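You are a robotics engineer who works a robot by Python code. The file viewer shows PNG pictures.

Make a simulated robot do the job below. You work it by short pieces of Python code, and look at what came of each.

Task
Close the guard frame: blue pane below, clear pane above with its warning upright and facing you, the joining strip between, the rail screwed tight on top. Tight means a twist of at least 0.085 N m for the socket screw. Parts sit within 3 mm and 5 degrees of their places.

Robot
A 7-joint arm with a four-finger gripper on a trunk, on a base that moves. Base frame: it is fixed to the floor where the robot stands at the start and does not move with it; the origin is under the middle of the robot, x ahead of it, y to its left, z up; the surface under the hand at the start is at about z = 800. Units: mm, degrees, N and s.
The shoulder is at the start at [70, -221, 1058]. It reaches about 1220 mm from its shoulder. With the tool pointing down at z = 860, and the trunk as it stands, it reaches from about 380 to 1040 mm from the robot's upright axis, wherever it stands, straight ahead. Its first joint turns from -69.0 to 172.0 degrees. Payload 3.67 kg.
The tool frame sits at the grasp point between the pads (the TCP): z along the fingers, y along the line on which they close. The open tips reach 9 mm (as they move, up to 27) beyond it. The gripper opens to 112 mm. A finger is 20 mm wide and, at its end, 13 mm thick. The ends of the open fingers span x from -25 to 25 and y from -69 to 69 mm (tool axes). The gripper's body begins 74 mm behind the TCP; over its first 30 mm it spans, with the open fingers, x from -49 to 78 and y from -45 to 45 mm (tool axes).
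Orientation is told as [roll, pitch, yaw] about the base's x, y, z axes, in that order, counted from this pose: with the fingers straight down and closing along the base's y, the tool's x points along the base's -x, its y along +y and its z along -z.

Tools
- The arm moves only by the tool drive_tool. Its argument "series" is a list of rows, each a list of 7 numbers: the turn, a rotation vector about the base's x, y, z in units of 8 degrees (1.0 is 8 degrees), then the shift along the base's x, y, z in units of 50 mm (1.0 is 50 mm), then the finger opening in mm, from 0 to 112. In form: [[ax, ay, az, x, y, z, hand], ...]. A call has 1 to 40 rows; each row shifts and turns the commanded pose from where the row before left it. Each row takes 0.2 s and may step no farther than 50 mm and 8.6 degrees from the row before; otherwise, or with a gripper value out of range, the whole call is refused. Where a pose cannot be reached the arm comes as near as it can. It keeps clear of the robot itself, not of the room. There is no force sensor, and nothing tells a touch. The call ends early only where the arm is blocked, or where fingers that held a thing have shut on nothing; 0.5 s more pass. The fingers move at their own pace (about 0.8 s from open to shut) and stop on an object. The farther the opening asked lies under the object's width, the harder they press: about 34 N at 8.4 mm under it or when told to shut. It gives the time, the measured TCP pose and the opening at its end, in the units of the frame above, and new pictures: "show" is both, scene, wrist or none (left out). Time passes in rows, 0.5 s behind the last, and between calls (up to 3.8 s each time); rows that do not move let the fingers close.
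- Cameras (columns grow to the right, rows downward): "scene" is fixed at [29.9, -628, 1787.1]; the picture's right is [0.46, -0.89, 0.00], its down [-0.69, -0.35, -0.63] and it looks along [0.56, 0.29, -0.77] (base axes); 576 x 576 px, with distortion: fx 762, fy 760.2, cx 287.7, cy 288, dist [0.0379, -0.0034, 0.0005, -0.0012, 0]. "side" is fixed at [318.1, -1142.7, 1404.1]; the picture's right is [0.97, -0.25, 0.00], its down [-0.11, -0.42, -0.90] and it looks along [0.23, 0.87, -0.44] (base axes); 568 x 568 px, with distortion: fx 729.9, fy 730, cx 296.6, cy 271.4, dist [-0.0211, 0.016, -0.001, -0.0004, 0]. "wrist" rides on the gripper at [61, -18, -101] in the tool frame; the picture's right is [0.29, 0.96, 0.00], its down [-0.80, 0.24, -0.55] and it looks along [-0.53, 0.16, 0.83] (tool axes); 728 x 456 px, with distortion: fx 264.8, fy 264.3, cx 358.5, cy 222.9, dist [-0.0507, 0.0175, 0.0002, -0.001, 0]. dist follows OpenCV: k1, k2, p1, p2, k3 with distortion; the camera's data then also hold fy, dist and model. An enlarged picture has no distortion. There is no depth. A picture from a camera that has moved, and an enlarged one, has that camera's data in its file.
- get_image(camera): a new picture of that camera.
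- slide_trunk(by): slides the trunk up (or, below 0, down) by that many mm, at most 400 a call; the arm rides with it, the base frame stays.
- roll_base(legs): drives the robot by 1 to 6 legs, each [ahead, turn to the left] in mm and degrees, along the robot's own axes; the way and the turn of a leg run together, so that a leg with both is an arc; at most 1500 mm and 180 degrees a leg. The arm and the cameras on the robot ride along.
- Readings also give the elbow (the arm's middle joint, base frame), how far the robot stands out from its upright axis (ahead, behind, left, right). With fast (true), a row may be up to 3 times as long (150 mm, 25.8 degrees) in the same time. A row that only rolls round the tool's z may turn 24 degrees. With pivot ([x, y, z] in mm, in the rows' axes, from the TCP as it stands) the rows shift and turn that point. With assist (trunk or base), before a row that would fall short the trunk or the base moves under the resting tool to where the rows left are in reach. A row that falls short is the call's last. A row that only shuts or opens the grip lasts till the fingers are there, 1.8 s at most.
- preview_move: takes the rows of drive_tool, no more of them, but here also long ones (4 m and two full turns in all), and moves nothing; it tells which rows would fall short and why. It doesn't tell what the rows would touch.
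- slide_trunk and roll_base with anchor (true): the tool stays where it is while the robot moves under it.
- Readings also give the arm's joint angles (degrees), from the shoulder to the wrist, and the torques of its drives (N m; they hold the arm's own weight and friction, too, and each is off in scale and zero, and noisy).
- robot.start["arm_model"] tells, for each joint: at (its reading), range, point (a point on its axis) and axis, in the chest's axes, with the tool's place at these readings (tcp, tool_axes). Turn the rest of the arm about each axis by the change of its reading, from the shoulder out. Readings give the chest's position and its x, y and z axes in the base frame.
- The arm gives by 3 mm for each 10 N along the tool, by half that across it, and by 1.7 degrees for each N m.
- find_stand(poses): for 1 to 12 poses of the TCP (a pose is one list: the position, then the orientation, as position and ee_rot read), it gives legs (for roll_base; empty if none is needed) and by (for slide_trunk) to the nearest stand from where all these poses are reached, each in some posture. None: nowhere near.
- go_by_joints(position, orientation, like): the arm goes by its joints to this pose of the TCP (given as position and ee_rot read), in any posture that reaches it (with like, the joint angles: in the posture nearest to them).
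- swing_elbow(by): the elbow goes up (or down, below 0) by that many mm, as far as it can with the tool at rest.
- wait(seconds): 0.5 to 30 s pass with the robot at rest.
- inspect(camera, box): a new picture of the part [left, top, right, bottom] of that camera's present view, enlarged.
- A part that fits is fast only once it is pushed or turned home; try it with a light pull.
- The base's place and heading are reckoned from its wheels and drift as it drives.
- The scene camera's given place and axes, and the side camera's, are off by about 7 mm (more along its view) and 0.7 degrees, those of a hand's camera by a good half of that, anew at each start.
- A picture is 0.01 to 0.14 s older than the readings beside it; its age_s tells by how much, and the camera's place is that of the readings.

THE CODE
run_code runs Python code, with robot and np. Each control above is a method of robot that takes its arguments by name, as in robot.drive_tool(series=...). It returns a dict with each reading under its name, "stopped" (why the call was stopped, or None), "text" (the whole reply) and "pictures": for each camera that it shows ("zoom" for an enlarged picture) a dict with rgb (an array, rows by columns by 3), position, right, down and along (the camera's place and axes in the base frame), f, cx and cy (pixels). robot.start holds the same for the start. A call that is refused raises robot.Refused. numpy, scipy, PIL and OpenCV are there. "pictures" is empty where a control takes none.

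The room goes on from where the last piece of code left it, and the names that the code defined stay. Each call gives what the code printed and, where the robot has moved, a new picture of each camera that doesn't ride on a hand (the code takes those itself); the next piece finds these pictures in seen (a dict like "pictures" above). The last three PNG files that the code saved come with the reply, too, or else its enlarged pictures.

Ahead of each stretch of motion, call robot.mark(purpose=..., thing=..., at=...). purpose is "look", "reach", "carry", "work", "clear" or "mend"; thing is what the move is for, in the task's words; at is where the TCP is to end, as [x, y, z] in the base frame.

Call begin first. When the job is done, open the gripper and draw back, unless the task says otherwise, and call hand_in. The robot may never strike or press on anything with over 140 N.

Request:
begin()

```text
The code runs in /workdir/runs/start0.
time: 0.0
position: [584.3, -446.1, 1202.4]
ee_rot: [0.1, 0.0, 0.0]
grip_width: 112.0
joint angles: [169.6, -4.7, -30.6, 104.8, 9.9, -68.8, -33.2]
joint torques: [24.64, -5.99, -2.68, -16.31, -0.1, 0.19, 0.52]
elbow: [192.2, -198.4, 1565.4]
trunk travel left (down, up): [-506.0, 334.0]
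robot x, y, heading: [-3.5, -1.3, 0.0]
stands out: [647.0, 280.0, 300.0, 524.0]
chest position: [-0.2, -1.0, 1058.0]
chest axes: [[1.0, 0.0, -0.0001], [0.0, 1.0, 0.0003], [0.0001, -0.0003, 1.0]]
at 0 s; pictures: scene, side
```

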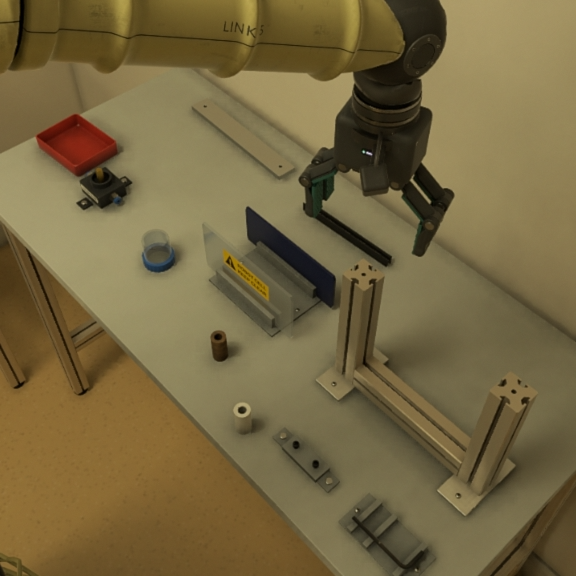

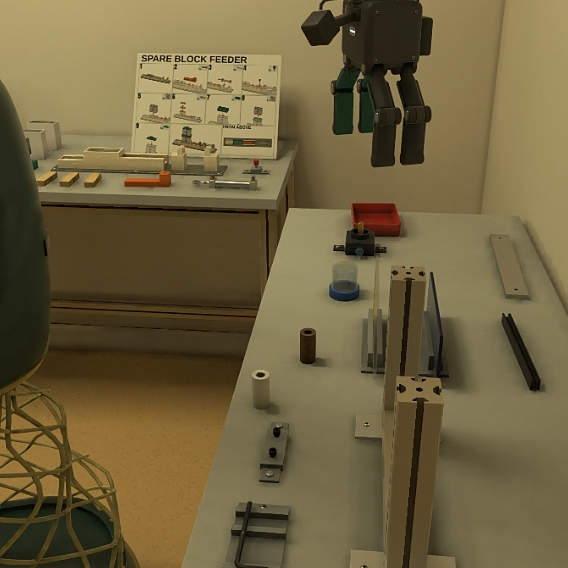

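```python
import json
for k,v in robot.start.items():
    if k!='pictures': print(k, v)
print({k:{kk:(vv if kk!='rgb' else vv.shape) for kk,vv in v.items()} for k,v in robot.start['pictures'].items()})
from PIL import Image
def sv(p,name): Image.fromarray(np.asarray(p['rgb']).astype(np.uint8)).save(name)
r=robot.get_image(camera='wrist'); print(r.keys(), r['pictures'].keys())
w0=r['pictures']['wrist']; sv(w0,'w0.png')
print({kk:(vv if kk!='rgb' else vv.shape) for kk,vv in w0.items()})
r=robot.inspect(camera='scene',box=[260,380,456,576]); z1=r['pictures']['zoom']; sv(z1,'z1.png')
print({kk:(vv if kk!='rgb' else vv.shape) for kk,vv in z1.items()})
r=robot.inspect(camera='scene',box=[300,250,560,510]); z2=r['pictures']['zoom']; sv(z2,'z2.png')
```

```text
stopped None
text time: 0.0
position: [584.3, -446.1, 1202.4]
ee_rot: [0.1, 0.0, 0.0]
grip_width: 112.0
joint angles: [169.6, -4.7, -30.6, 104.8, 9.9, -68.8, -33.2]
joint torques: [24.64, -5.99, -2.68, -16.31, -0.1, 0.19, 0.52]
elbow: [192.2, -198.4, 1565.4]
trunk travel left (down, up): [-506.0, 334.0]
robot x, y, heading: [-3.5, -1.3, 0.0]
stands out: [647.0, 280.0, 300.0, 524.0]
chest position: [-0.2, -1.0, 1058.0]
chest axes: [[1.0, 0.0, -0.0001], [0.0, 1.0, 0.0003], [0.0001, -0.0003, 1.0]]
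time 0.0
position [584.3, -446.1, 1202.4]
ee_rot [0.1, 0.0, 0.0]
grip_width 112.0
joint angles [169.6, -4.7, -30.6, 104.8, 9.9, -68.8, -33.2]
joint torques [24.64, -5.99, -2.68, -16.31, -0.1, 0.19, 0.52]
elbow [192.2, -198.4, 1565.4]
trunk travel left (down, up) [-506.0, 334.0]
robot x, y, heading [-3.5, -1.3, 0.0]
stands out [647.0, 280.0, 300.0, 524.0]
chest position [-0.2, -1.0, 1058.0]
chest axes [[1.0, 0.0, -0.0001], [0.0, 1.0, 0.0003], [0.0001, -0.0003, 1.0]]
arm_model {'at': [169.6, -4.67, -30.59, 104.79, 9.94, -68.83, -33.25], 'range': [[-66.0, 170.0], [-23.0, 147.0], [-147.0, 147.0], [2.0, 144.0], [-164.0, 164.0], [-115.0, 115.0], [-172.0, 172.0]], 'point': [[69.9, -135.8, 0.1], [69.9, -221.1, 0.2], [97.9, -208.4, 153.1], [194.6, -197.2, 505.7], [328.8, -277.6, 483.9], [583.3, -444.5, 366.1], [583.3, -444.5, 311.1]], 'axis': [[0.0, -1.0, 0.0003], [0.9836, -0.0001, -0.1805], [0.1799, 0.0817, 0.9803], [0.488, 0.8579, -0.1611], [0.78, -0.5114, -0.3608], [-0.5482, -0.8363, 0.0002], [0.0002, -0.0003, -1.0]], 'slides': [False, False, False, False, False, False, False], 'tcp': [583.4, -444.5, 144.6], 'tool_axes': [[-1.0, 0.0, -0.0002], [0.0, 1.0, -0.0003], [0.0002, -0.0003, -1.0]]}
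{'scene': {'position': array([  29.9, -628. , 1787.1]), 'right': array([ 0.4583, -0.8888,  0.    ]), 'down': array([-0.687 , -0.3543, -0.6344]), 'along': array([ 0.5639,  0.2908, -0.773 ]), 'f': 762.0, 'cx': 287.7, 'cy': 288.0, 'fy': 760.2, 'dist': array([ 0.0379, -0.0034,  0.0005, -0.0012,  0.    ]), 'model': 'radial', 'age_s': 0.096, 'rgb': (576, 576, 3)}, 'wrist': {'position': array([ 522.4, -464.1, 1302.6]), 'right': array([-2.863e-01,  9.581e-01,  7.000e-04]), 'down': array([0.798 , 0.2381, 0.5536]), 'along': array([ 0.5303,  0.1591, -0.8328]), 'f': 264.8, 'cx': 358.5, 'cy': 222.9, 'fy': 264.3, 'dist': array([-0.0507,  0.0175,  0.0002, -0.001 ,  0.    ]), 'model': 'radial', 'age_s': 0.016, 'rgb': (456, 728, 3)}, 'side': {'position': array([  318.1, -1142.7,  1404.1]), 'right': array([ 0.9673, -0.2536,  0.    ]), 'down': array([-0.1106, -0.4219, -0.8999]), 'along': array([ 0.2282,  0.8704, -0.4362]), 'f': 729.9, 'cx': 296.6, 'cy': 271.4, 'fy': 730.0, 'dist': array([-0.0211,  0.016 , -0.001 , -0.0004,  0.    ]), 'model': 'radial', 'age_s': 0.068, 'rgb': (568, 568, 3)}}
dict_keys(['stopped', 'text', 'taken', 'pictures']) dict_keys(['wrist'])
{'position': array([ 522.4, -464.1, 1302.6]), 'right': array([-2.863e-01,  9.581e-01,  7.000e-04]), 'down': array([0.798 , 0.2381, 0.5536]), 'along': array([ 0.5303,  0.1591, -0.8328]), 'f': 264.8, 'cx': 358.5, 'cy': 222.9, 'fy': 264.3, 'dist': array([-0.0507,  0.0175,  0.0002, -0.001 ,  0.    ]), 'model': 'radial', 'age_s': 0.016, 'rgb': (456, 728, 3)}
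{'position': array([  29.9, -628. , 1787.1]), 'right': array([ 0.4583, -0.8888,  0.    ]), 'down': array([-0.687 , -0.3543, -0.6344]), 'along': array([ 0.5639,  0.2908, -0.773 ]), 'f': 2243.3, 'cx': 81.3, 'cy': -269.8, 'age_s': 0.096, 'rgb': (576, 576, 3)}
at 0 s; pictures: w0.png, z1.png, z2.png
```

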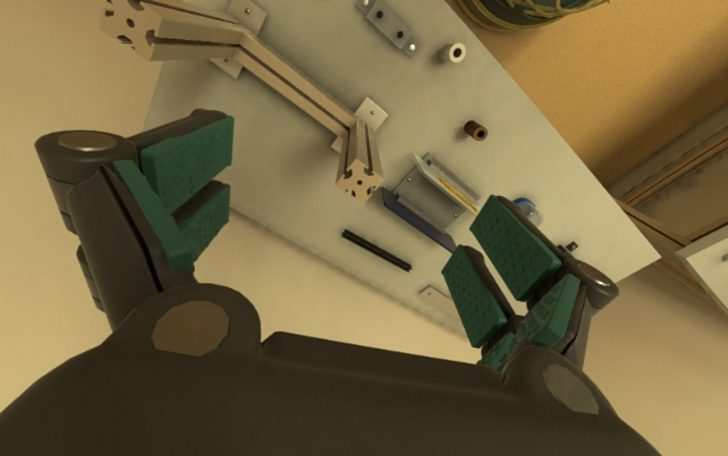

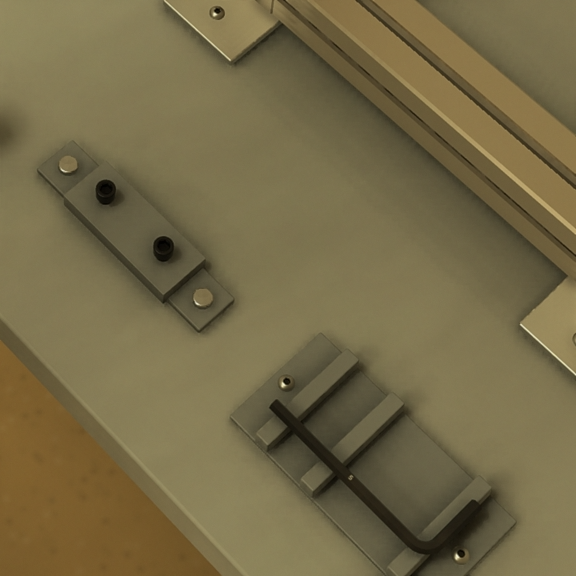

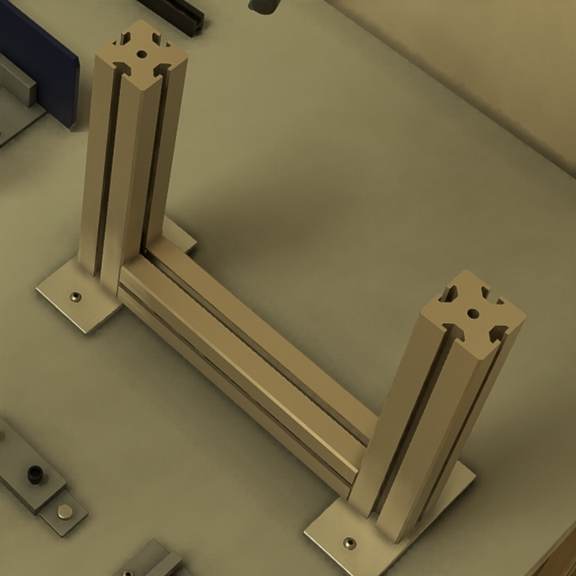

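```python
def zoom(cam,box,name=None):
    p=robot.inspect(camera=cam,box=box)['pictures']['zoom']
    if name: sv(p,name)
    return p
z3=zoom('scene',[190,190,350,350],'z3.png')
z4=zoom('scene',[180,80,310,210],'z4.png')
z5=zoom('scene',[300,190,400,290],'z5.png')
```

```text
at 0 s; pictures: z3.png, z4.png, z5.png
```

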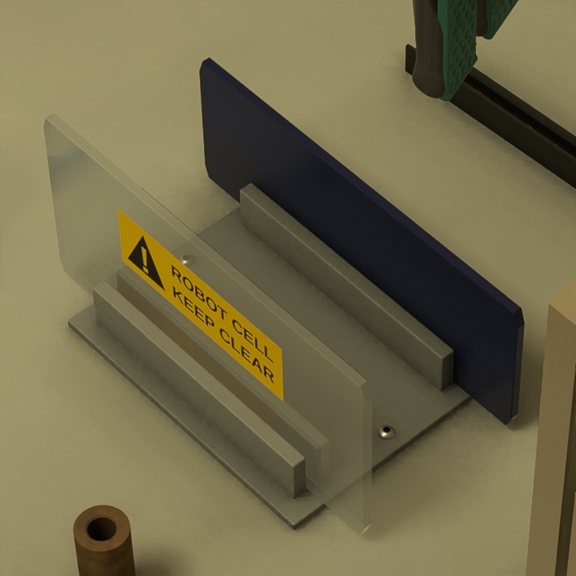

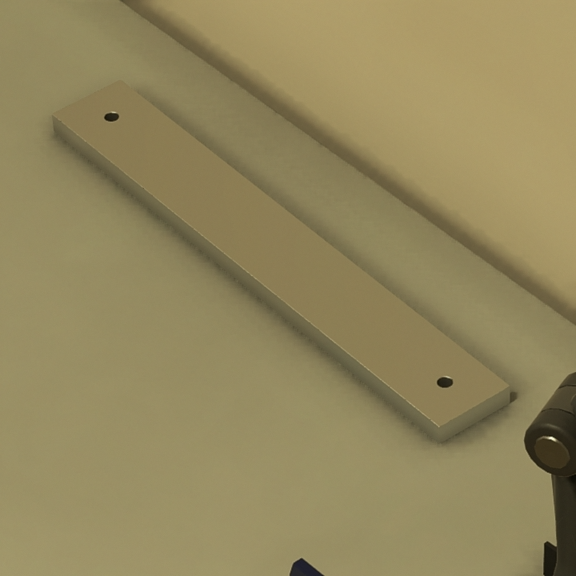

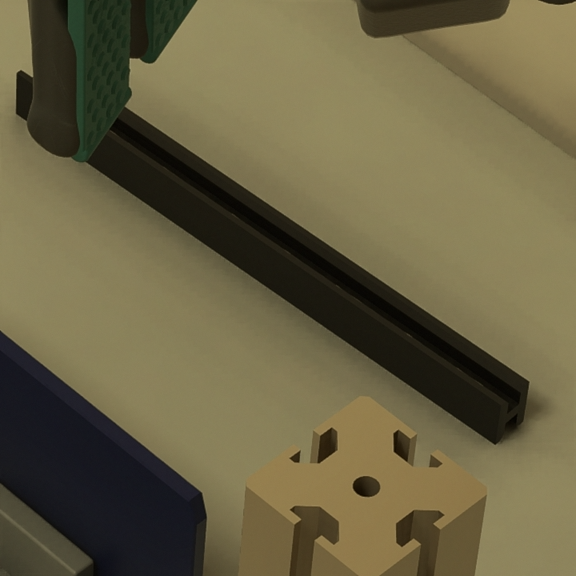

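```python
s1=zoom('side',[330,240,480,390],'s1.png')
s2=zoom('side',[400,225,568,393],'s2.png')
s3=zoom('side',[190,410,348,568],'s3.png')
```

```text
at 0 s; pictures: s1.png, s2.png, s3.png
```

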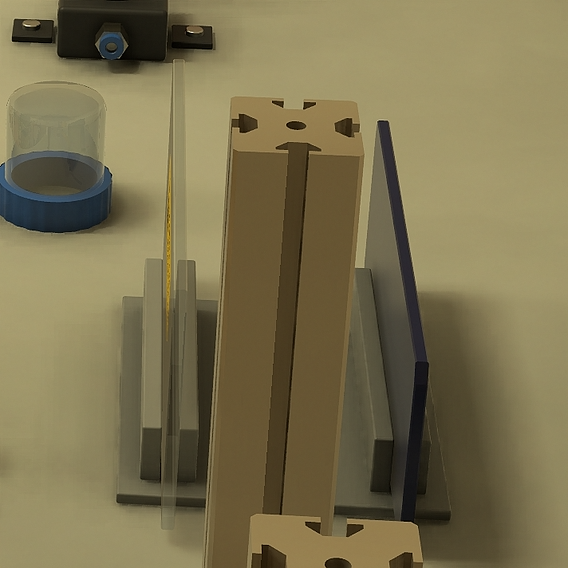

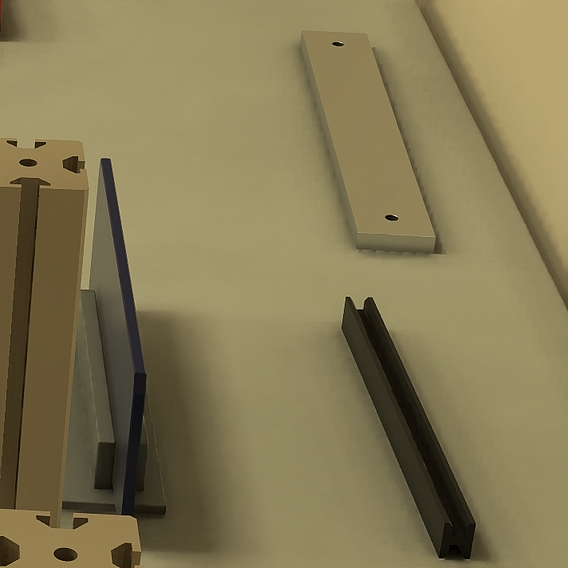

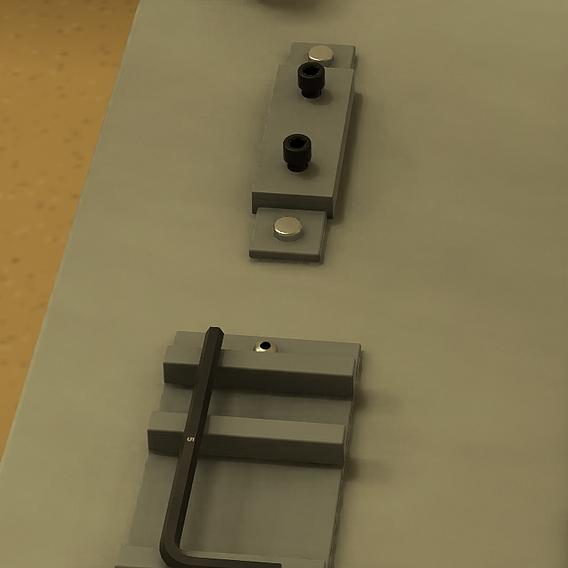

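```python
import cv2, pickle
from scipy.spatial.transform import Rotation as Rot
from PIL import ImageDraw
PICS={}
def zc(cam,cx,cy,name,s=96):
    W,H={'scene':(576,576),'side':(568,568),'wrist':(728,456)}[cam]
    l=int(np.clip(cx-s/2,0,W-s)); t=int(np.clip(cy-s/2,0,H-s))
    p=robot.inspect(camera=cam,box=[l,t,l+s,t+s])['pictures']['zoom']
    p['cam']=cam; p['box']=[l,t,l+s,t+s]
    PICS[name]=p; sv(p,name+'.png'); return p
for n,p,c in [('z1',z1,'scene'),('z2',z2,'scene'),('z3',z3,'scene'),('z4',z4,'scene'),('z5',z5,'scene'),('s1',s1,'side'),('s2',s2,'side'),('s3',s3,'side'),('w0',w0,'wrist')]:
    p['cam']=c; PICS[n]=p
a=zc('scene',513,392,'sc_B')
b=zc('side',418,400,'sd_B')
c=zc('wrist',360,170,'w0_A',s=120)
print(c['rgb'].shape,c['f'],c['cx'],c['cy'])
```

```text
(453, 728, 3) 987.1 357.8 426.8
at 0 s; pictures: sc_B.png, sd_B.png, w0_A.png
```

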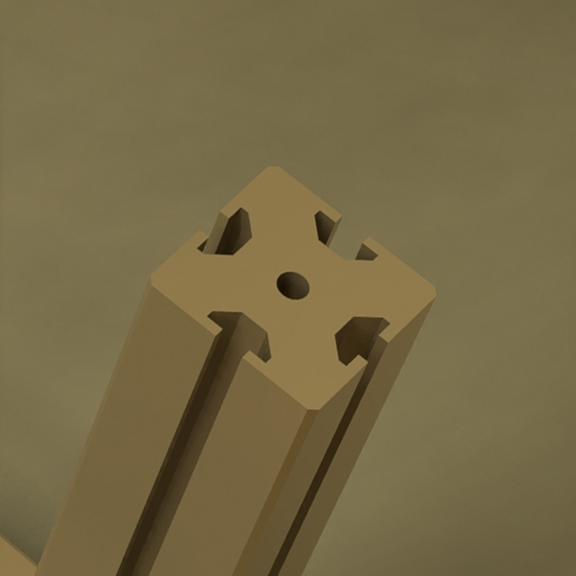

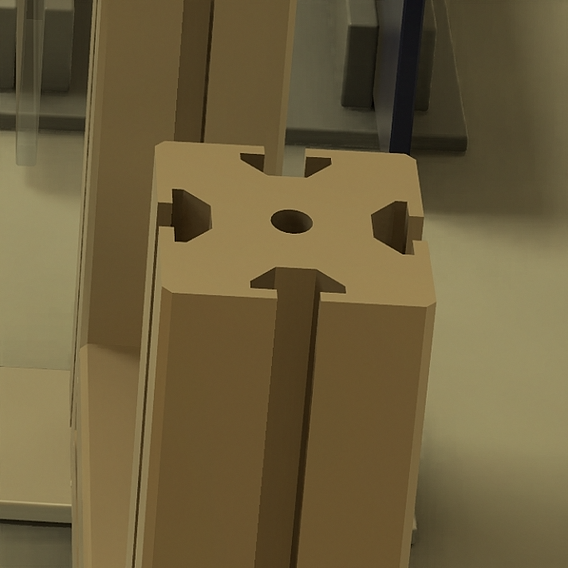

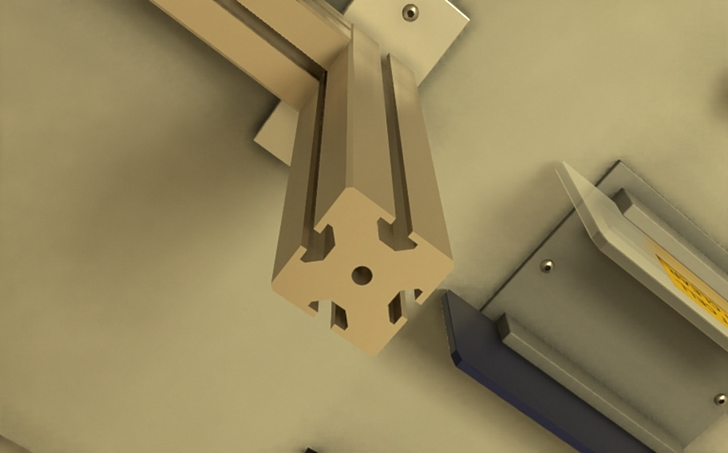

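```python
def zw(cx,cy,name,w=122):
    h=w*456/728
    l=int(np.clip(cx-w/2,0,728-w)); t=int(np.clip(cy-h/2,0,456-h-1))
    r=robot.inspect(camera='wrist',box=[l,t,l+w,t+int(round(h))])
    p=r['pictures']['zoom']; p['cam']='wrist'; p['box']=[l,t,l+w,t+h]
    PICS[name]=p; sv(p,name+'.png'); return p
zw(180,50,'w0_B',200)
zw(430,70,'w0_C',220)
zw(410,240,'w0_D',220)
def ray(p,u,v):
    if 'dist' in p:
        K=np.array([[p['f'],0,p['cx']],[0,p['fy'],p['cy']],[0,0,1]])
        x,y=cv2.undistortPointsIter(np.array([[[u,v]]],float),K,np.array(p['dist']),None,None,(3,100,1e-9))[0,0]
    else:
        x=(u-p['cx'])/p['f']; y=(v-p['cy'])/p['f']
    d=np.array(p['along'])+x*np.array(p['right'])+y*np.array(p['down'])
    return np.array(p['position'],float), d/np.linalg.norm(d)
def tri(rays):
    A=np.zeros((3,3));b=np.zeros(3)
    for o,d in rays:
        M=np.eye(3)-np.outer(d,d);A+=M;b+=M@o
    X=np.linalg.solve(A,b)
    return X,[round(float(np.linalg.norm(np.cross(X-o,d))),2) for o,d in rays]
np.set_printoptions(precision=2,suppress=True)
print(tri([ray(PICS['z5'],366,486),ray(PICS['s1'],296,125),ray(PICS['w0_A'],361.5,275)]))
print(tri([ray(PICS['sc_B'],293,285.5),ray(PICS['sd_B'],291.5,221.5)]))
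```

```text
(array([ 645.48, -423.54, 1027.04]), [4.88, 2.9, 2.81])
(array([ 564.41, -645.98, 1024.93]), [2.69, 2.69])
at 0 s; pictures: w0_B.png, w0_C.png, w0_D.png
```

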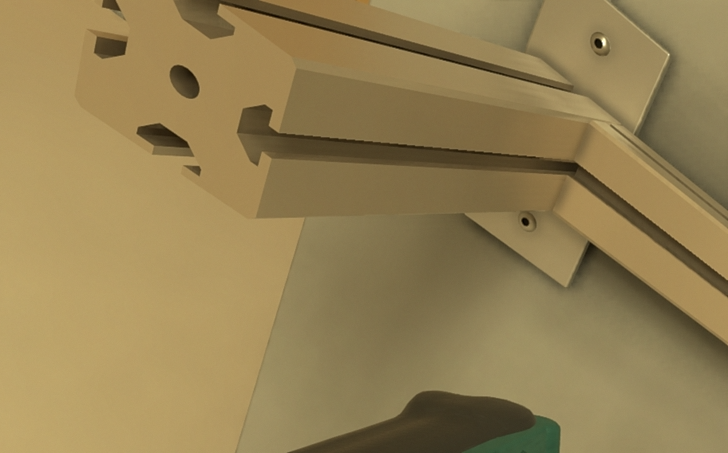

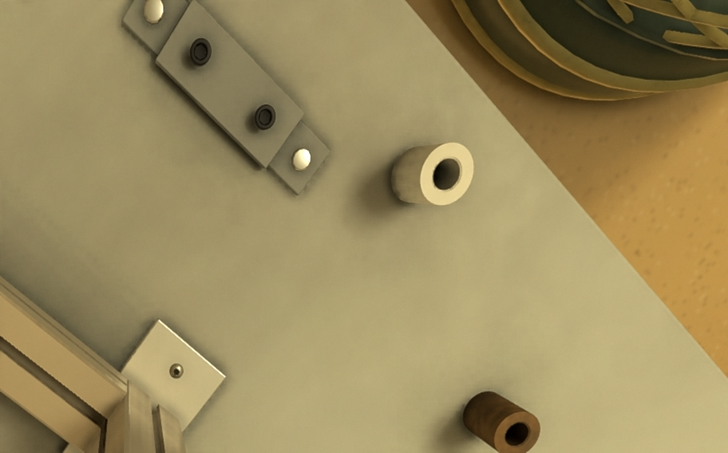

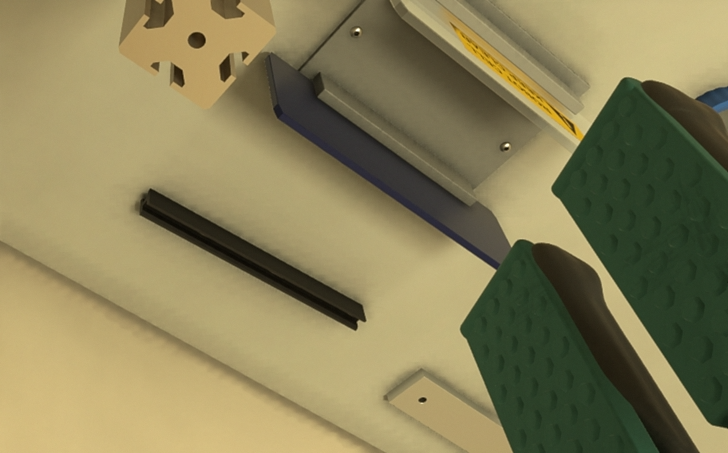

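```python
zc('scene',235,380,'sc_sp',120)
zc('side',320,385,'sd_sp',150)
zc('scene',385,528,'sc_key',104)
```

```text
at 0 s; pictures: sc_sp.png, sd_sp.png, sc_key.png
```

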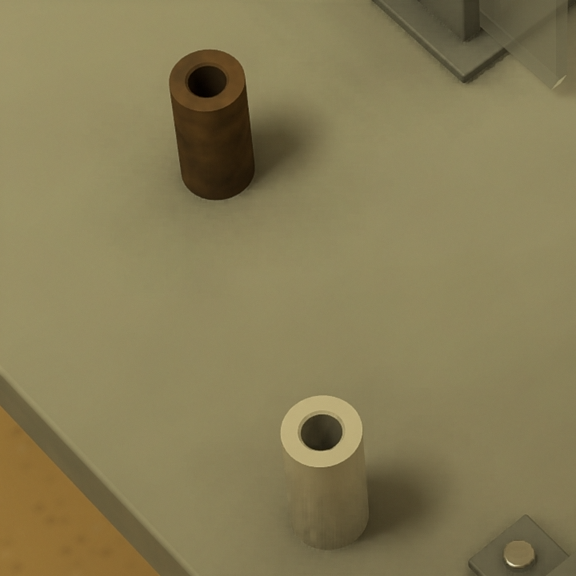

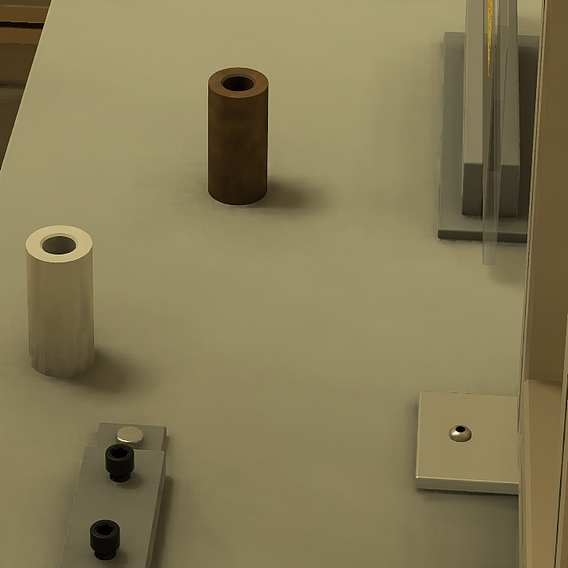

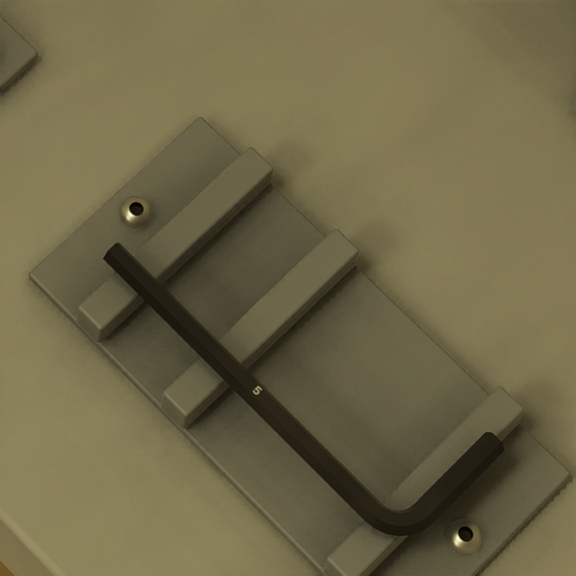

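```python
zc('scene',378,190,'sc_gr',170)
zc('side',375,90,'sd_gr',180)
zc('side',520,360,'sd_strip',95)
```

```text
at 0 s; pictures: sc_gr.png, sd_gr.png, sd_strip.png
```

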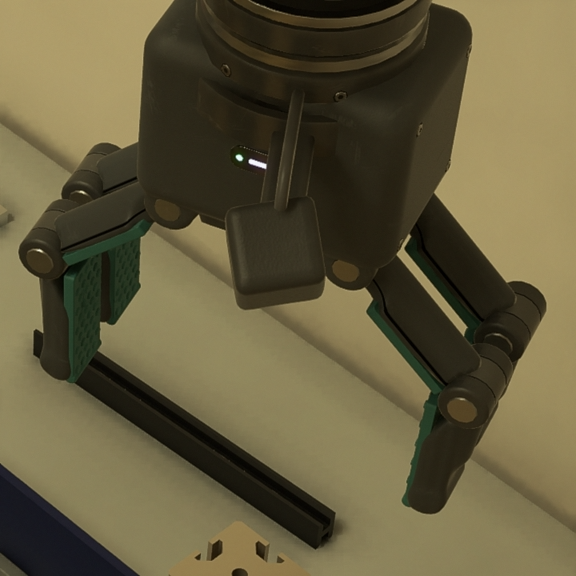

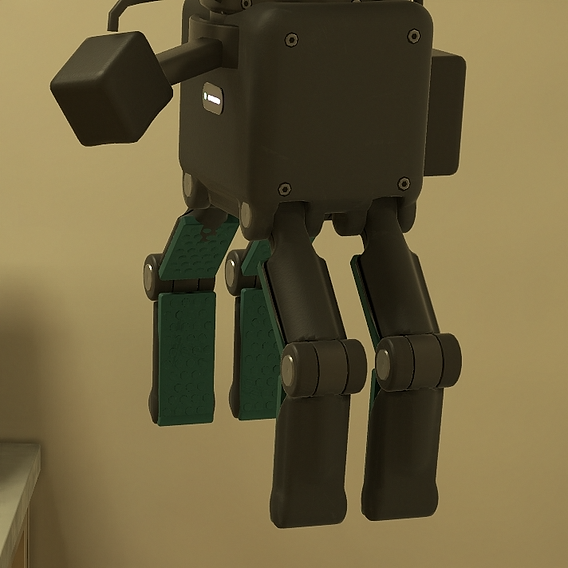

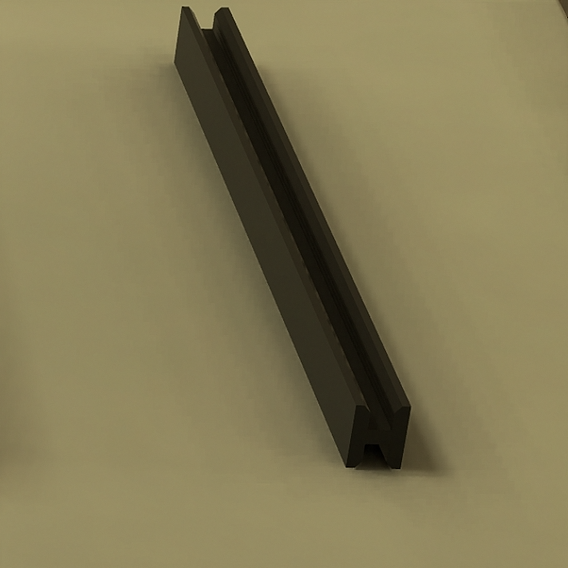

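```python
from scipy import ndimage as ndi
from scipy.optimize import least_squares
def blob(name,u,v,r,dark=True,fr=0.5):
    g=PICS[name]['rgb'].astype(float).mean(2)
    u0,v0=int(round(u)),int(round(v))
    t,l=max(0,v0-r),max(0,u0-r)
    s=g[t:v0+r+1,l:u0+r+1]
    s=cv2.resize(s,None,fx=4,fy=4,interpolation=cv2.INTER_CUBIC)
    bg=np.median(np.r_[s[0],s[-1],s[:,0],s[:,-1]])
    fg=np.percentile(s,3 if dark else 97)
    th=bg+(fg-bg)*fr
    m=(s<th) if dark else (s>th)
    m=ndi.binary_fill_holes(m)
    L,n=ndi.label(m); k=L[(v0-t)*4+2,(u0-l)*4+2]
    if k==0: k=np.argmax(np.bincount(L.ravel())[1:])+1
    yy,xx=np.nonzero(L==k)
    return (round(l+(xx.mean()+.5)/4-.5,2),round(t+(yy.mean()+.5)/4-.5,2))
def sheet(items,fn,r=20,k=5,cols=5,gain=1.0,gamma=1.0):
    S=(2*r+1)*k; rows=(len(items)+cols-1)//cols
    im=Image.new('RGB',(cols*(S+4),rows*(S+4)))
    for i,(lab,name,u,v) in enumerate(items):
        a=np.pad(PICS[name]['rgb'],((r+2,r+2),(r+2,r+2),(0,0)))
        u0,v0=int(round(u)),int(round(v))
        c=a[v0+2:v0+2*r+3,u0+2:u0+2*r+3].astype(float)
        c=np.clip(255*(c/255*gain)**gamma,0,255).astype(np.uint8)
        c=Image.fromarray(cv2.resize(c,(S,S),interpolation=cv2.INTER_CUBIC))
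        d=ImageDraw.Draw(c); x=(u-u0+r+.5)*k; y=(v-v0+r+.5)*k
        d.line([x-4,y,x+4,y],fill=(255,0,0)); d.line([x,y-4,x,y+4],fill=(255,0,0))
        d.text((2,2),f'{lab} {name}\n{u:.1f},{v:.1f}',fill=(0,255,255))
        im.paste(c,((i%cols)*(S+4),(i//cols)*(S+4)))
    im.save(fn)
OBS=[]
def ob(lab,name,u,v,r=None,dark=True,fr=0.3):
    if r: u,v=blob(name,u,v,r,dark,fr)
    OBS[:]=[o for o in OBS if not(o[0]==lab and o[1]==name)]
    OBS.append((lab,name,float(u),float(v)))
ob('A','z5',366,486,20);ob('A','s1',296,125,13);ob('A','w0_A',361,275,15)
ob('B','sc_B',293,285,24);ob('B','sd_B',291,221,28);ob('B','w0_B',184,81,24)
ob('R1','z4',111,117,11);ob('R1','s2',338,43,9);ob('R1','w0_D',422,400,7)
ob('R2','z4',445,382,12);ob('R2','s2',391,217,10)
ob('br','sc_sp',207,80.5);ob('br','sd_sp',238.5,82);ob('br','w0_C',517.5,434)
ob('wh','sc_sp',321.5,431);ob('wh','sd_sp',58.5,244);ob('wh','w0_C',446.5,173.5)
ob('h1','z1',68,163);ob('h1','s3',320.5,52.5);ob('h1','w0_C',302.5,159)
ob('h2','z1',203,297.5);ob('h2','s3',288,225.5);ob('h2','w0_C',154,9.5)
ob('S1','z1',105.5,188);ob('S1','s3',311.5,71);ob('S1','w0_C',265.5,117)
ob('S2','z1',163.5,245);ob('S2','s3',297,143.5);ob('S2','w0_C',201,51)
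ob('fA','z1',217.5,11.5);ob('fA','sd_sp',460,429);ob('fA','w0_A',411,13)
ob('fB','z2',350,543);ob('fB','w0_B',598,43)
ob('k1','sc_key',136,208.5);ob('k1','s3',265,345)
ob('r1','z3',386.5,429.5);ob('r1','w0_A',548.5,266.5)
sheet(OBS[:15],'a.png');sheet(OBS[15:],'b.png',gain=1.3,gamma=0.7)
```

```text
at 0 s; pictures: a.png, b.png
```

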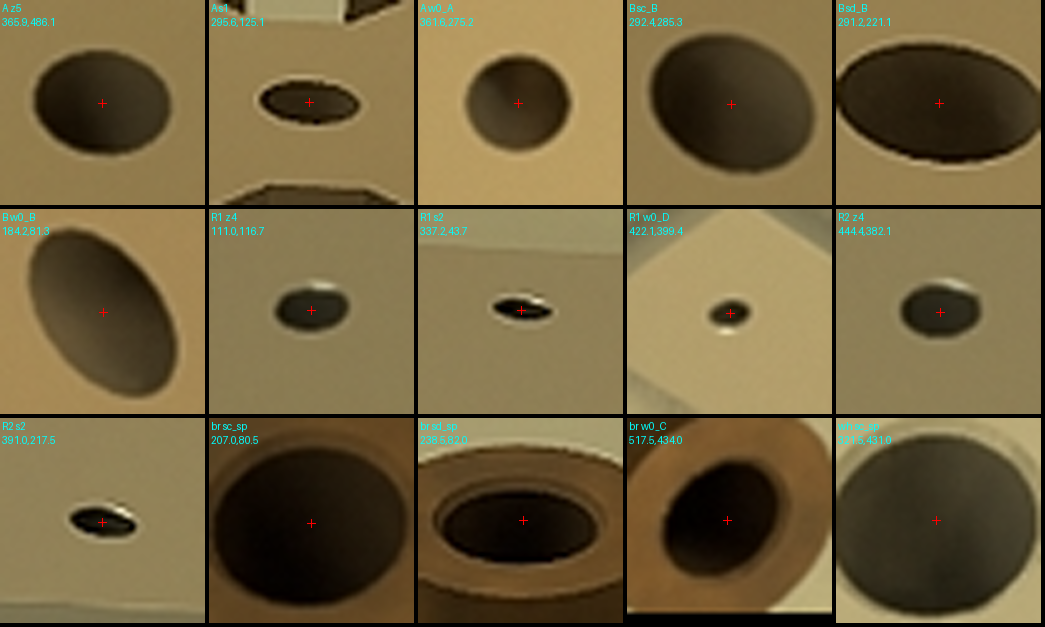

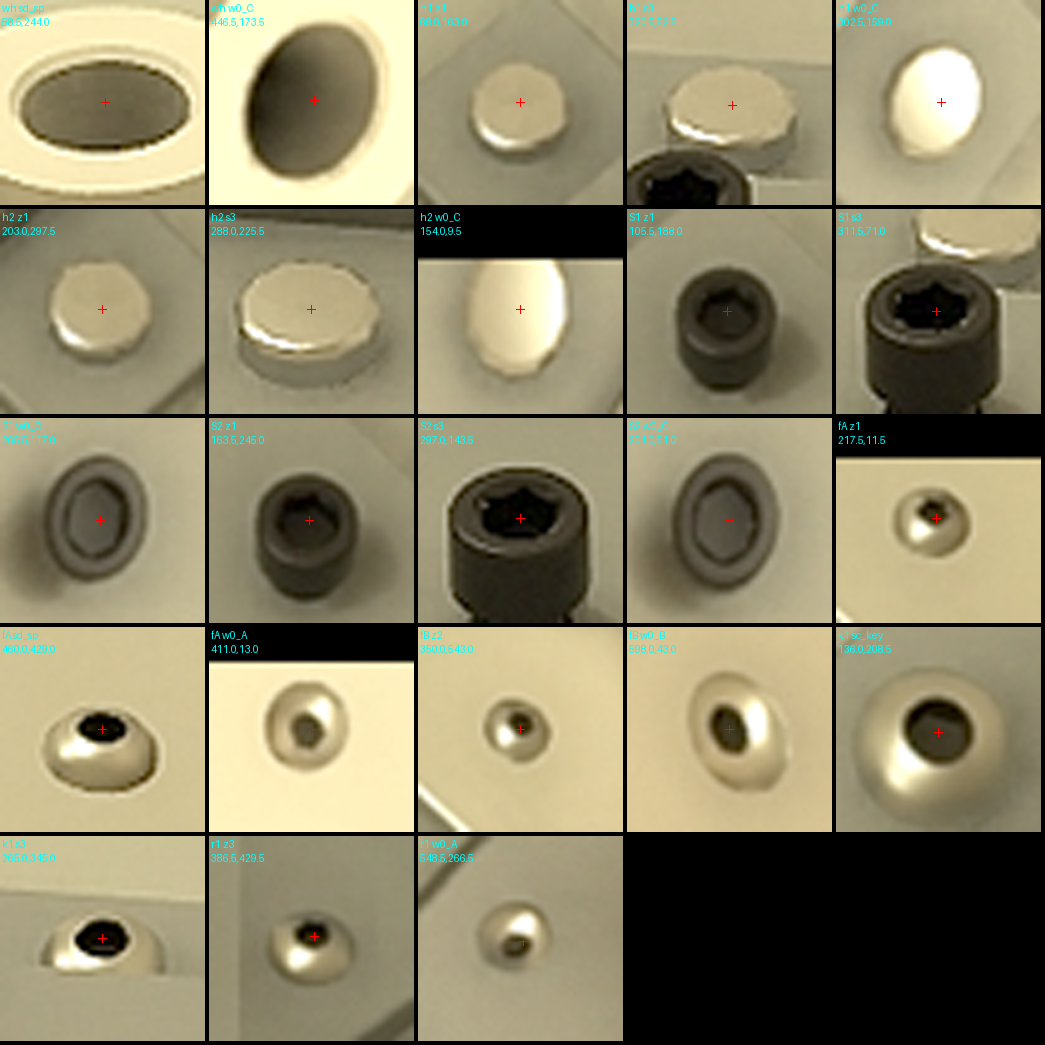

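```python
ob('A','w0_A',361.4,275.4);ob('A','z5',365.9,486.1);ob('B','sc_B',292.6,285.3)
ob('R1','z4',111.1,116.0);ob('R1','s2',337.3,42.9);ob('R1','w0_D',422.0,399.9);ob('R2','z4',444.6,381.5);ob('R2','s2',391.1,216.6)
ob('br','sc_sp',206.7,81.3);ob('br','sd_sp',237.8,83.4);ob('br','w0_C',516.2,433.7)
ob('wh','sc_sp',321.2,432.2);ob('wh','sd_sp',58.4,244.9);ob('wh','w0_C',445.9,173.7)
ob('h1','z1',67.8,163);ob('h1','s3',320.3,52.6);ob('h1','w0_C',301.6,158.8)
ob('h2','z1',202.6,297.0);ob('h2','s3',287.6,225.3);ob('h2','w0_C',153.4,9.0)
ob('S1','z1',105.2,188.2);ob('S1','s3',310.8,70.5);ob('S1','w0_C',264.8,116.5)
ob('S2','z1',163.0,244.9);ob('S2','s3',296.7,142.5);ob('S2','w0_C',200.2,51)
ob('fA','z1',216.7,10.0);ob('fA','sd_sp',459.9,428.7);ob('fA','w0_A',410.2,13.3)
ob('fB','z2',349.9,542.0);ob('fB','w0_B',597.8,42.8)
ob('k1','sc_key',136,208.3);ob('k1','s3',264.9,345)
ob('r1','z3',386.0,429.1);ob('r1','w0_A',547.3,267.6)
def tool_pose(r):
    R=Rot.from_euler('xyz',r['ee_rot'],degrees=True).as_matrix()@np.diag([-1,1,-1.])
    return np.array(r['position'],float),R
P0,R0=tool_pose(robot.start)
Cw=np.c_[w0['right'],w0['down'],w0['along']]
print((R0.T@Cw).T.round(4).tolist(), R0.T@(w0['position']-P0))
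zw(190,180,'w0_L',260); zw(510,270,'w0_R',260)
zc('side',380,115,'sd_gr2',115)
```

```text
[[0.2863, 0.9581, 0.001], [-0.798, 0.2391, -0.5532], [-0.5303, 0.1576, 0.8331]] [  61.9   -17.83 -100.23]
at 0 s; pictures: w0_L.png, w0_R.png, sd_gr2.png
```

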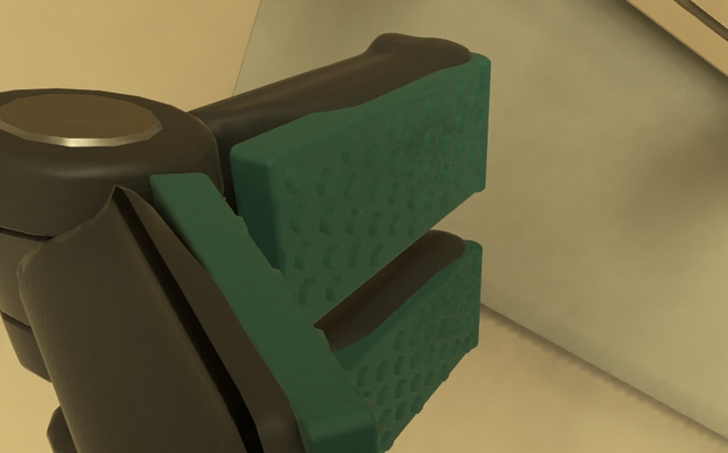

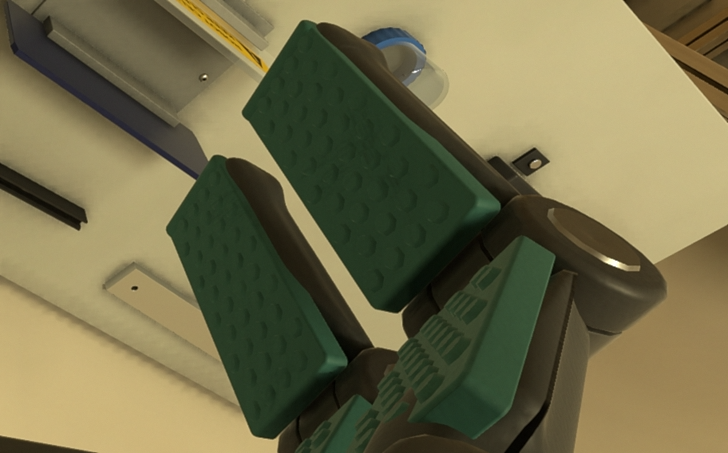

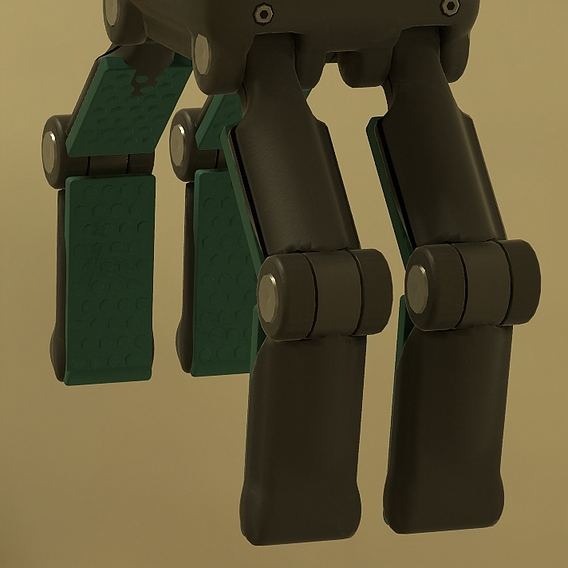

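```python
for n,p in PICS.items(): p.setdefault('pose',(P0,R0))
TOBS=[('KP','sc_gr',39,261),('KP','sd_gr2',49,152),('KP','w0_R',594,238),('KM','sc_gr',461,409.5),('KM','sd_gr2',267.5,298),('KM','w0_L',76,117),
('BP','sc_gr',167,209.5),('BP','sd_gr',187,187),('BP','w0',570,386),('BM','sc_gr',345,271),('BM','sd_gr2',201.5,53),('BM','w0',191,326)]
FIX=[((24.5,56.3,8.6),'w0_R',303,20),((5.5,56.3,8.6),'w0_R',242,114),((-5.5,56.3,8.6),'w0_R',214,155),((-24.5,56.3,8.6),'w0_R',166,230),
((24.5,-56.3,8.6),'w0_L',490,58),((5.5,-56.3,8.6),'w0_L',485,190),((-5.5,-56.3,8.6),'w0_L',482,243),((-24.5,-56.3,8.6),'w0_L',478,346),
((24.5,56.3,8.6),'sd_gr2',68,385),((5.5,56.3,8.6),'sd_gr2',151,379),((-5.5,56.3,8.6),'sd_gr2',193,376)]
CORR={'scene':np.zeros(6),'side':np.zeros(6),'wrist':np.zeros(6)}
def campose(p,corr=None):
    c=(corr or CORR)[p['cam']]
    C=np.c_[p['right'],p['down'],p['along']]
    return np.array(p['position'],float)+C@c[:3], C@Rot.from_rotvec(np.radians(c[3:])).as_matrix()
def norm_xy(p,u,v):
    if 'dist' in p:
        K=np.array([[p['f'],0,p['cx']],[0,p['fy'],p['cy']],[0,0,1]])
        return cv2.undistortPointsIter(np.array([[[u,v]]],float),K,np.array(p['dist']),None,None,(3,100,1e-9))[0,0]
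    return np.array([(u-p['cx'])/p['f'],(v-p['cy'])/p['f']])
def ray(p,u,v):
    if isinstance(p,str): p=PICS[p]
    o,C=campose(p); d=C@np.r_[norm_xy(p,u,v),1]; return o,d/np.linalg.norm(d)
def proj(p,X):
    if isinstance(p,str): p=PICS[p]
    o,C=campose(p); q=(np.atleast_2d(X)-o)@C
    if 'dist' in p:
        K=np.array([[p['f'],0,p['cx']],[0,p['fy'],p['cy']],[0,0,1]])
        uv=cv2.projectPoints(q.astype(float),np.zeros(3),np.zeros(3),K,np.array(p['dist']))[0][:,0]
    else: uv=q[:,:2]/q[:,2:]*p['f']+[p['cx'],p['cy']]
    return uv[0] if np.ndim(X)==1 else uv
def onz(p,u,v,z):
    o,d=ray(p,u,v); return o+d*(z-o[2])/d[2]
def onplane(p,u,v,X0,n):
    o,d=ray(p,u,v); return o+d*((np.array(X0)-o)@n)/(d@n)
def T(*a): return tri([ray(*x) for x in a])
EQZ=[('A','B'),('R1','R2'),('h1','h2'),('S1','S2'),('fA','fB')]
def BA(verbose=True):
    global W,TP
    labs=sorted({o[0] for o in OBS if sum(q[0]==o[0] for q in OBS)>1}); tl=sorted({o[0] for o in TOBS})
    X0=[tri([ray(*o[1:]) for o in OBS if o[0]==l])[0] for l in labs]
    def tr(o):
        P,R=PICS[o[1]]['pose'];a,d=ray(*o[1:]);return R.T@(a-P),R.T@d
    T0=[tri([tr(o) for o in TOBS if o[0]==l])[0] for l in tl]
    allo=OBS+TOBS+FIX
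    keys=sorted({tuple(PICS[o[1]]['pose'][0]) for o in allo})
    nx=[norm_xy(PICS[o[1]],o[2],o[3]) for o in allo]
    x0=np.r_[CORR['scene'],CORR['side'],CORR['wrist'],np.ravel(X0),np.ravel(T0),np.zeros(6*len(keys))]
    def unpack(x):
        c={'scene':x[:6],'side':x[6:12],'wrist':x[12:18]}
        n=18+3*len(labs); m=n+3*len(tl)
        return c,dict(zip(labs,x[18:n].reshape(-1,3))),dict(zip(tl,x[n:m].reshape(-1,3))),dict(zip(keys,x[m:].reshape(-1,6)))
    def res(x,det=False):
        c,W,TP,E=unpack(x); r=[];cache={};dd=[]
        ER={k:Rot.from_rotvec(np.radians(e[3:])).as_matrix() for k,e in E.items()}
        for i,o in enumerate(allo):
            p=PICS[o[1]];P,R=p['pose'];k=tuple(P);e=E[k]
            if o[1] not in cache:
                a,C=campose(p,c)
                if p['cam']=='wrist': a=P+e[:3]+ER[k]@(a-P);C=ER[k]@C
                cache[o[1]]=a,C
            a,C=cache[o[1]]
            if i<len(OBS): X=W[o[0]];s0=.12
            elif i<len(OBS)+len(TOBS): X=P+e[:3]+ER[k]@R@TP[o[0]];s0=.3
            else: X=P+e[:3]+ER[k]@R@np.array(o[0]);s0=.7
            q=C.T@(X-a); d=(q[:2]/q[2]-nx[i])*q[2]
            r+=list(d/np.hypot(s0,.5*q[2]/p['f']));dd.append((o[0],o[1],d.round(2)))
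        if det: return dd
        for k,(sp,sr) in {'scene':(5,.5),'side':(5,.5),'wrist':(2.7,.27)}.items():
            r+=list(c[k][:3]/np.array([sp,sp,sp*1.5]))+list(c[k][3:]/sr)
        for e in E.values(): r+=list(e[:3]/.4)+list(e[3:]/.06)
        for a,b in EQZ:
            if a in W and b in W: r.append((W[a][2]-W[b][2])/.1)
        r.append((np.linalg.norm(W['A']-W['B'])-np.linalg.norm(W['R1']-W['R2']))/.1)
        for a,b in [('KP','KM'),('BP','BM')]: r+=list((TP[a]-TP[b]*[1,-1,1])/.3)
        return np.array(r)
    s=least_squares(res,x0,loss='soft_l1',f_scale=2)
    c,W,TP,E=unpack(s.x); CORR.update(c)
    cov=np.linalg.inv(s.jac.T@s.jac); sd=np.sqrt(np.diag(cov))
    if verbose:
        print('cost',s.cost,len(s.fun),len(s.x)); print(CORR)
        for i,l in enumerate(labs): print(l,W[l],sd[18+3*i:21+3*i])
        print(TP);print(list(E.values()))
        print([d for d in res(s.x,True) if np.abs(d[2]).max()>.6])
        print('AB',np.linalg.norm(W['A']-W['B']),np.degrees(np.arctan2(*(W['A']-W['B'])[1::-1])))
BA()
```

```text
cost 1095.7899186468542 158 78
{'scene': array([ 3.26,  1.09,  3.82, -0.16, -0.08,  0.05]), 'side': array([-2.83, -3.19,  4.35,  0.17,  0.22, -0.07]), 'wrist': array([-0.4 ,  0.34,  4.37,  0.02,  0.55, -0.26])}
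A [ 642.56 -424.49 1031.83] [0.86 0.66 1.32]
B [ 559.79 -647.39 1031.83] [0.85 1.12 1.32]
R1 [1085.15  103.68  812.48] [3.33 3.63 2.88]
R2 [ 994.99 -116.35  812.48] [2.82 2.61 2.88]
S1 [ 485.41 -407.67  821.9 ] [1.32 0.91 2.34]
S2 [ 471.66 -444.81  821.91] [1.34 0.86 2.34]
br [ 575.98 -230.64  851.42] [1.27 1.56 2.23]
fA [ 606.61 -409.75  809.76] [1.3  0.96 2.45]
fB [ 523.78 -633.44  809.75] [1.38 1.21 2.45]
h1 [ 494.89 -382.39  809.08] [1.34 1.   2.41]
h2 [ 462.42 -470.04  809.07] [1.39 0.86 2.41]
k1 [ 443.21 -521.29  808.21] [1.46 0.92 2.43]
r1 [ 707.49 -297.5   807.78] [1.84 1.56 3.08]
wh [ 483.16 -324.22  851.55] [1.27 1.13 2.19]
{'BM': array([ 26.9 , -28.  , -77.81]), 'BP': array([ 26.78,  27.92, -77.51]), 'KM': array([ 26.76, -68.48, -40.59]), 'KP': array([ 26.57,  68.42, -40.39])}
[array([ 0.  , -0.01,  0.  , -0.  ,  0.  ,  0.  ])]
[('R1', 'w0_D', array([159.66,  99.59])), ('br', 'w0_C', array([-0.69, -0.01])), ('BP', 'sd_gr', array([ 0.  , -0.72])), ((-24.5, 56.3, 8.6), 'w0_R', array([-0.03, -0.73])), ((5.5, -56.3, 8.6), 'w0_L', array([-0.22, -0.61])), ((-5.5, -56.3, 8.6), 'w0_L', array([-0.17,  0.82])), ((-24.5, -56.3, 8.6), 'w0_L', array([-0.16, -0.75]))]
AB 237.76915563865305 69.6277813054549
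at 0 s; pictures: none, as the robot has not moved
```

```python
OBS[:]=[o for o in OBS if not(o[0]=='R1' and o[1]=='w0_D')]
ob('R2','w0_D',422.0,399.9)
BA()
zc('scene',250,230,'sc_b1');zc('scene',315,300,'sc_b2');zc('side',432,325,'sd_b',115)
zc('scene',215,245,'sc_c1');zc('side',378,318,'sd_c',135)
def big(name,fn=None,box=None,k=2,gain=1.0,gamma=1.0,pts=None,lines=None,grid=0):
    a=PICS[name]['rgb']
    l,t,r,b=box or (0,0,a.shape[1],a.shape[0])
    c=np.clip(255*(a[t:b,l:r]/255*gain)**gamma,0,255).astype(np.uint8)
    im=Image.fromarray(cv2.resize(c,None,fx=k,fy=k,interpolation=cv2.INTER_CUBIC)); d=ImageDraw.Draw(im)
    f=lambda uv:((uv[0]-l+.5)*k,(uv[1]-t+.5)*k)
    if grid:
        for u in range(-(-l//grid)*grid,r,grid):
            x=f((u,0))[0]; d.text((x+2,2),str(u),fill=(0,255,255))
            for v in range(-(-t//grid)*grid,b,grid):
                y=f((0,v))[1]; d.line([x-2,y,x+2,y],fill=(0,255,255));d.line([x,y-2,x,y+2],fill=(0,255,255))
        for v in range(-(-t//grid)*grid,b,grid): d.text((2,f((0,v))[1]+2),str(v),fill=(0,255,255))
    for X in (pts if pts is not None else []):
        x,y=f(proj(name,np.array(X,float))); d.line([x-4,y,x+4,y],fill=(255,0,0));d.line([x,y-4,x,y+4],fill=(255,0,0))
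    for L in (lines or []):
        d.line([f(q) for q in proj(name,np.array(L,float))],fill=(255,0,0))
    if fn: im.save(fn)
    return im
def cat(ims,fn):
    im=Image.new('RGB',(sum(i.width+4 for i in ims),max(i.height for i in ims)));x=0
    for i in ims: im.paste(i,(x,0));x+=i.width+4
    im.save(fn)
big('sc_b1','a.png',gamma=.6,grid=50);big('sc_b2','b.png',gamma=.6,grid=50);big('sd_b','c.png',gamma=.6,grid=50)
```

```text
cost 12.47579833635414 158 78
{'scene': array([ 0.63,  1.65,  0.95, -0.16,  0.1 , -0.  ]), 'side': array([-2.97, -1.59,  1.89,  0.25,  0.2 , -0.04]), 'wrist': array([ 0.14,  0.9 ,  4.42,  0.27,  0.31, -0.28])}
A [ 642.12 -425.54 1031.84] [0.85 0.61 1.29]
B [ 559.16 -648.96 1031.82] [0.86 1.08 1.29]
R1 [1083.68  101.02  814.43] [3.19 3.4  2.76]
R2 [ 993.16 -119.45  814.43] [2.7  2.38 2.76]
S1 [ 484.4  -409.37  822.43] [1.32 0.84 2.25]
S2 [ 470.61 -446.51  822.44] [1.34 0.79 2.25]
br [ 574.98 -232.56  852.22] [1.25 1.45 2.13]
fA [ 605.44 -411.83  810.71] [1.3  0.85 2.35]
fB [ 522.35 -635.39  810.71] [1.39 1.15 2.35]
h1 [ 493.87 -384.17  809.69] [1.35 0.92 2.32]
h2 [ 461.32 -471.82  809.68] [1.4  0.8  2.32]
k1 [ 442.16 -523.07  808.64] [1.46 0.87 2.34]
r1 [ 705.09 -300.58  810.81] [1.69 1.35 2.79]
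wh [ 482.27 -325.76  851.96] [1.26 1.05 2.11]
{'BM': array([ 26.87, -27.85, -77.88]), 'BP': array([ 26.86,  27.87, -77.64]), 'KM': array([ 26.66, -68.62, -40.45]), 'KP': array([ 26.52,  68.53, -40.29])}
[array([ 0.02, -0.01,  0.  , -0.02,  0.01,  0.01])]
[('BP', 'sd_gr', array([ 0.02, -0.61])), ((5.5, -56.3, 8.6), 'w0_L', array([-0.16, -0.67])), ((-5.5, -56.3, 8.6), 'w0_L', array([-0.09,  0.77])), ((-24.5, -56.3, 8.6), 'w0_L', array([-0.07, -0.8 ])), ((-5.5, 56.3, 8.6), 'sd_gr2', array([ 0.61, -0.16]))]
AB 238.33262205212677 69.62983872847589
at 0 s; pictures: a.png, b.png, c.png
```

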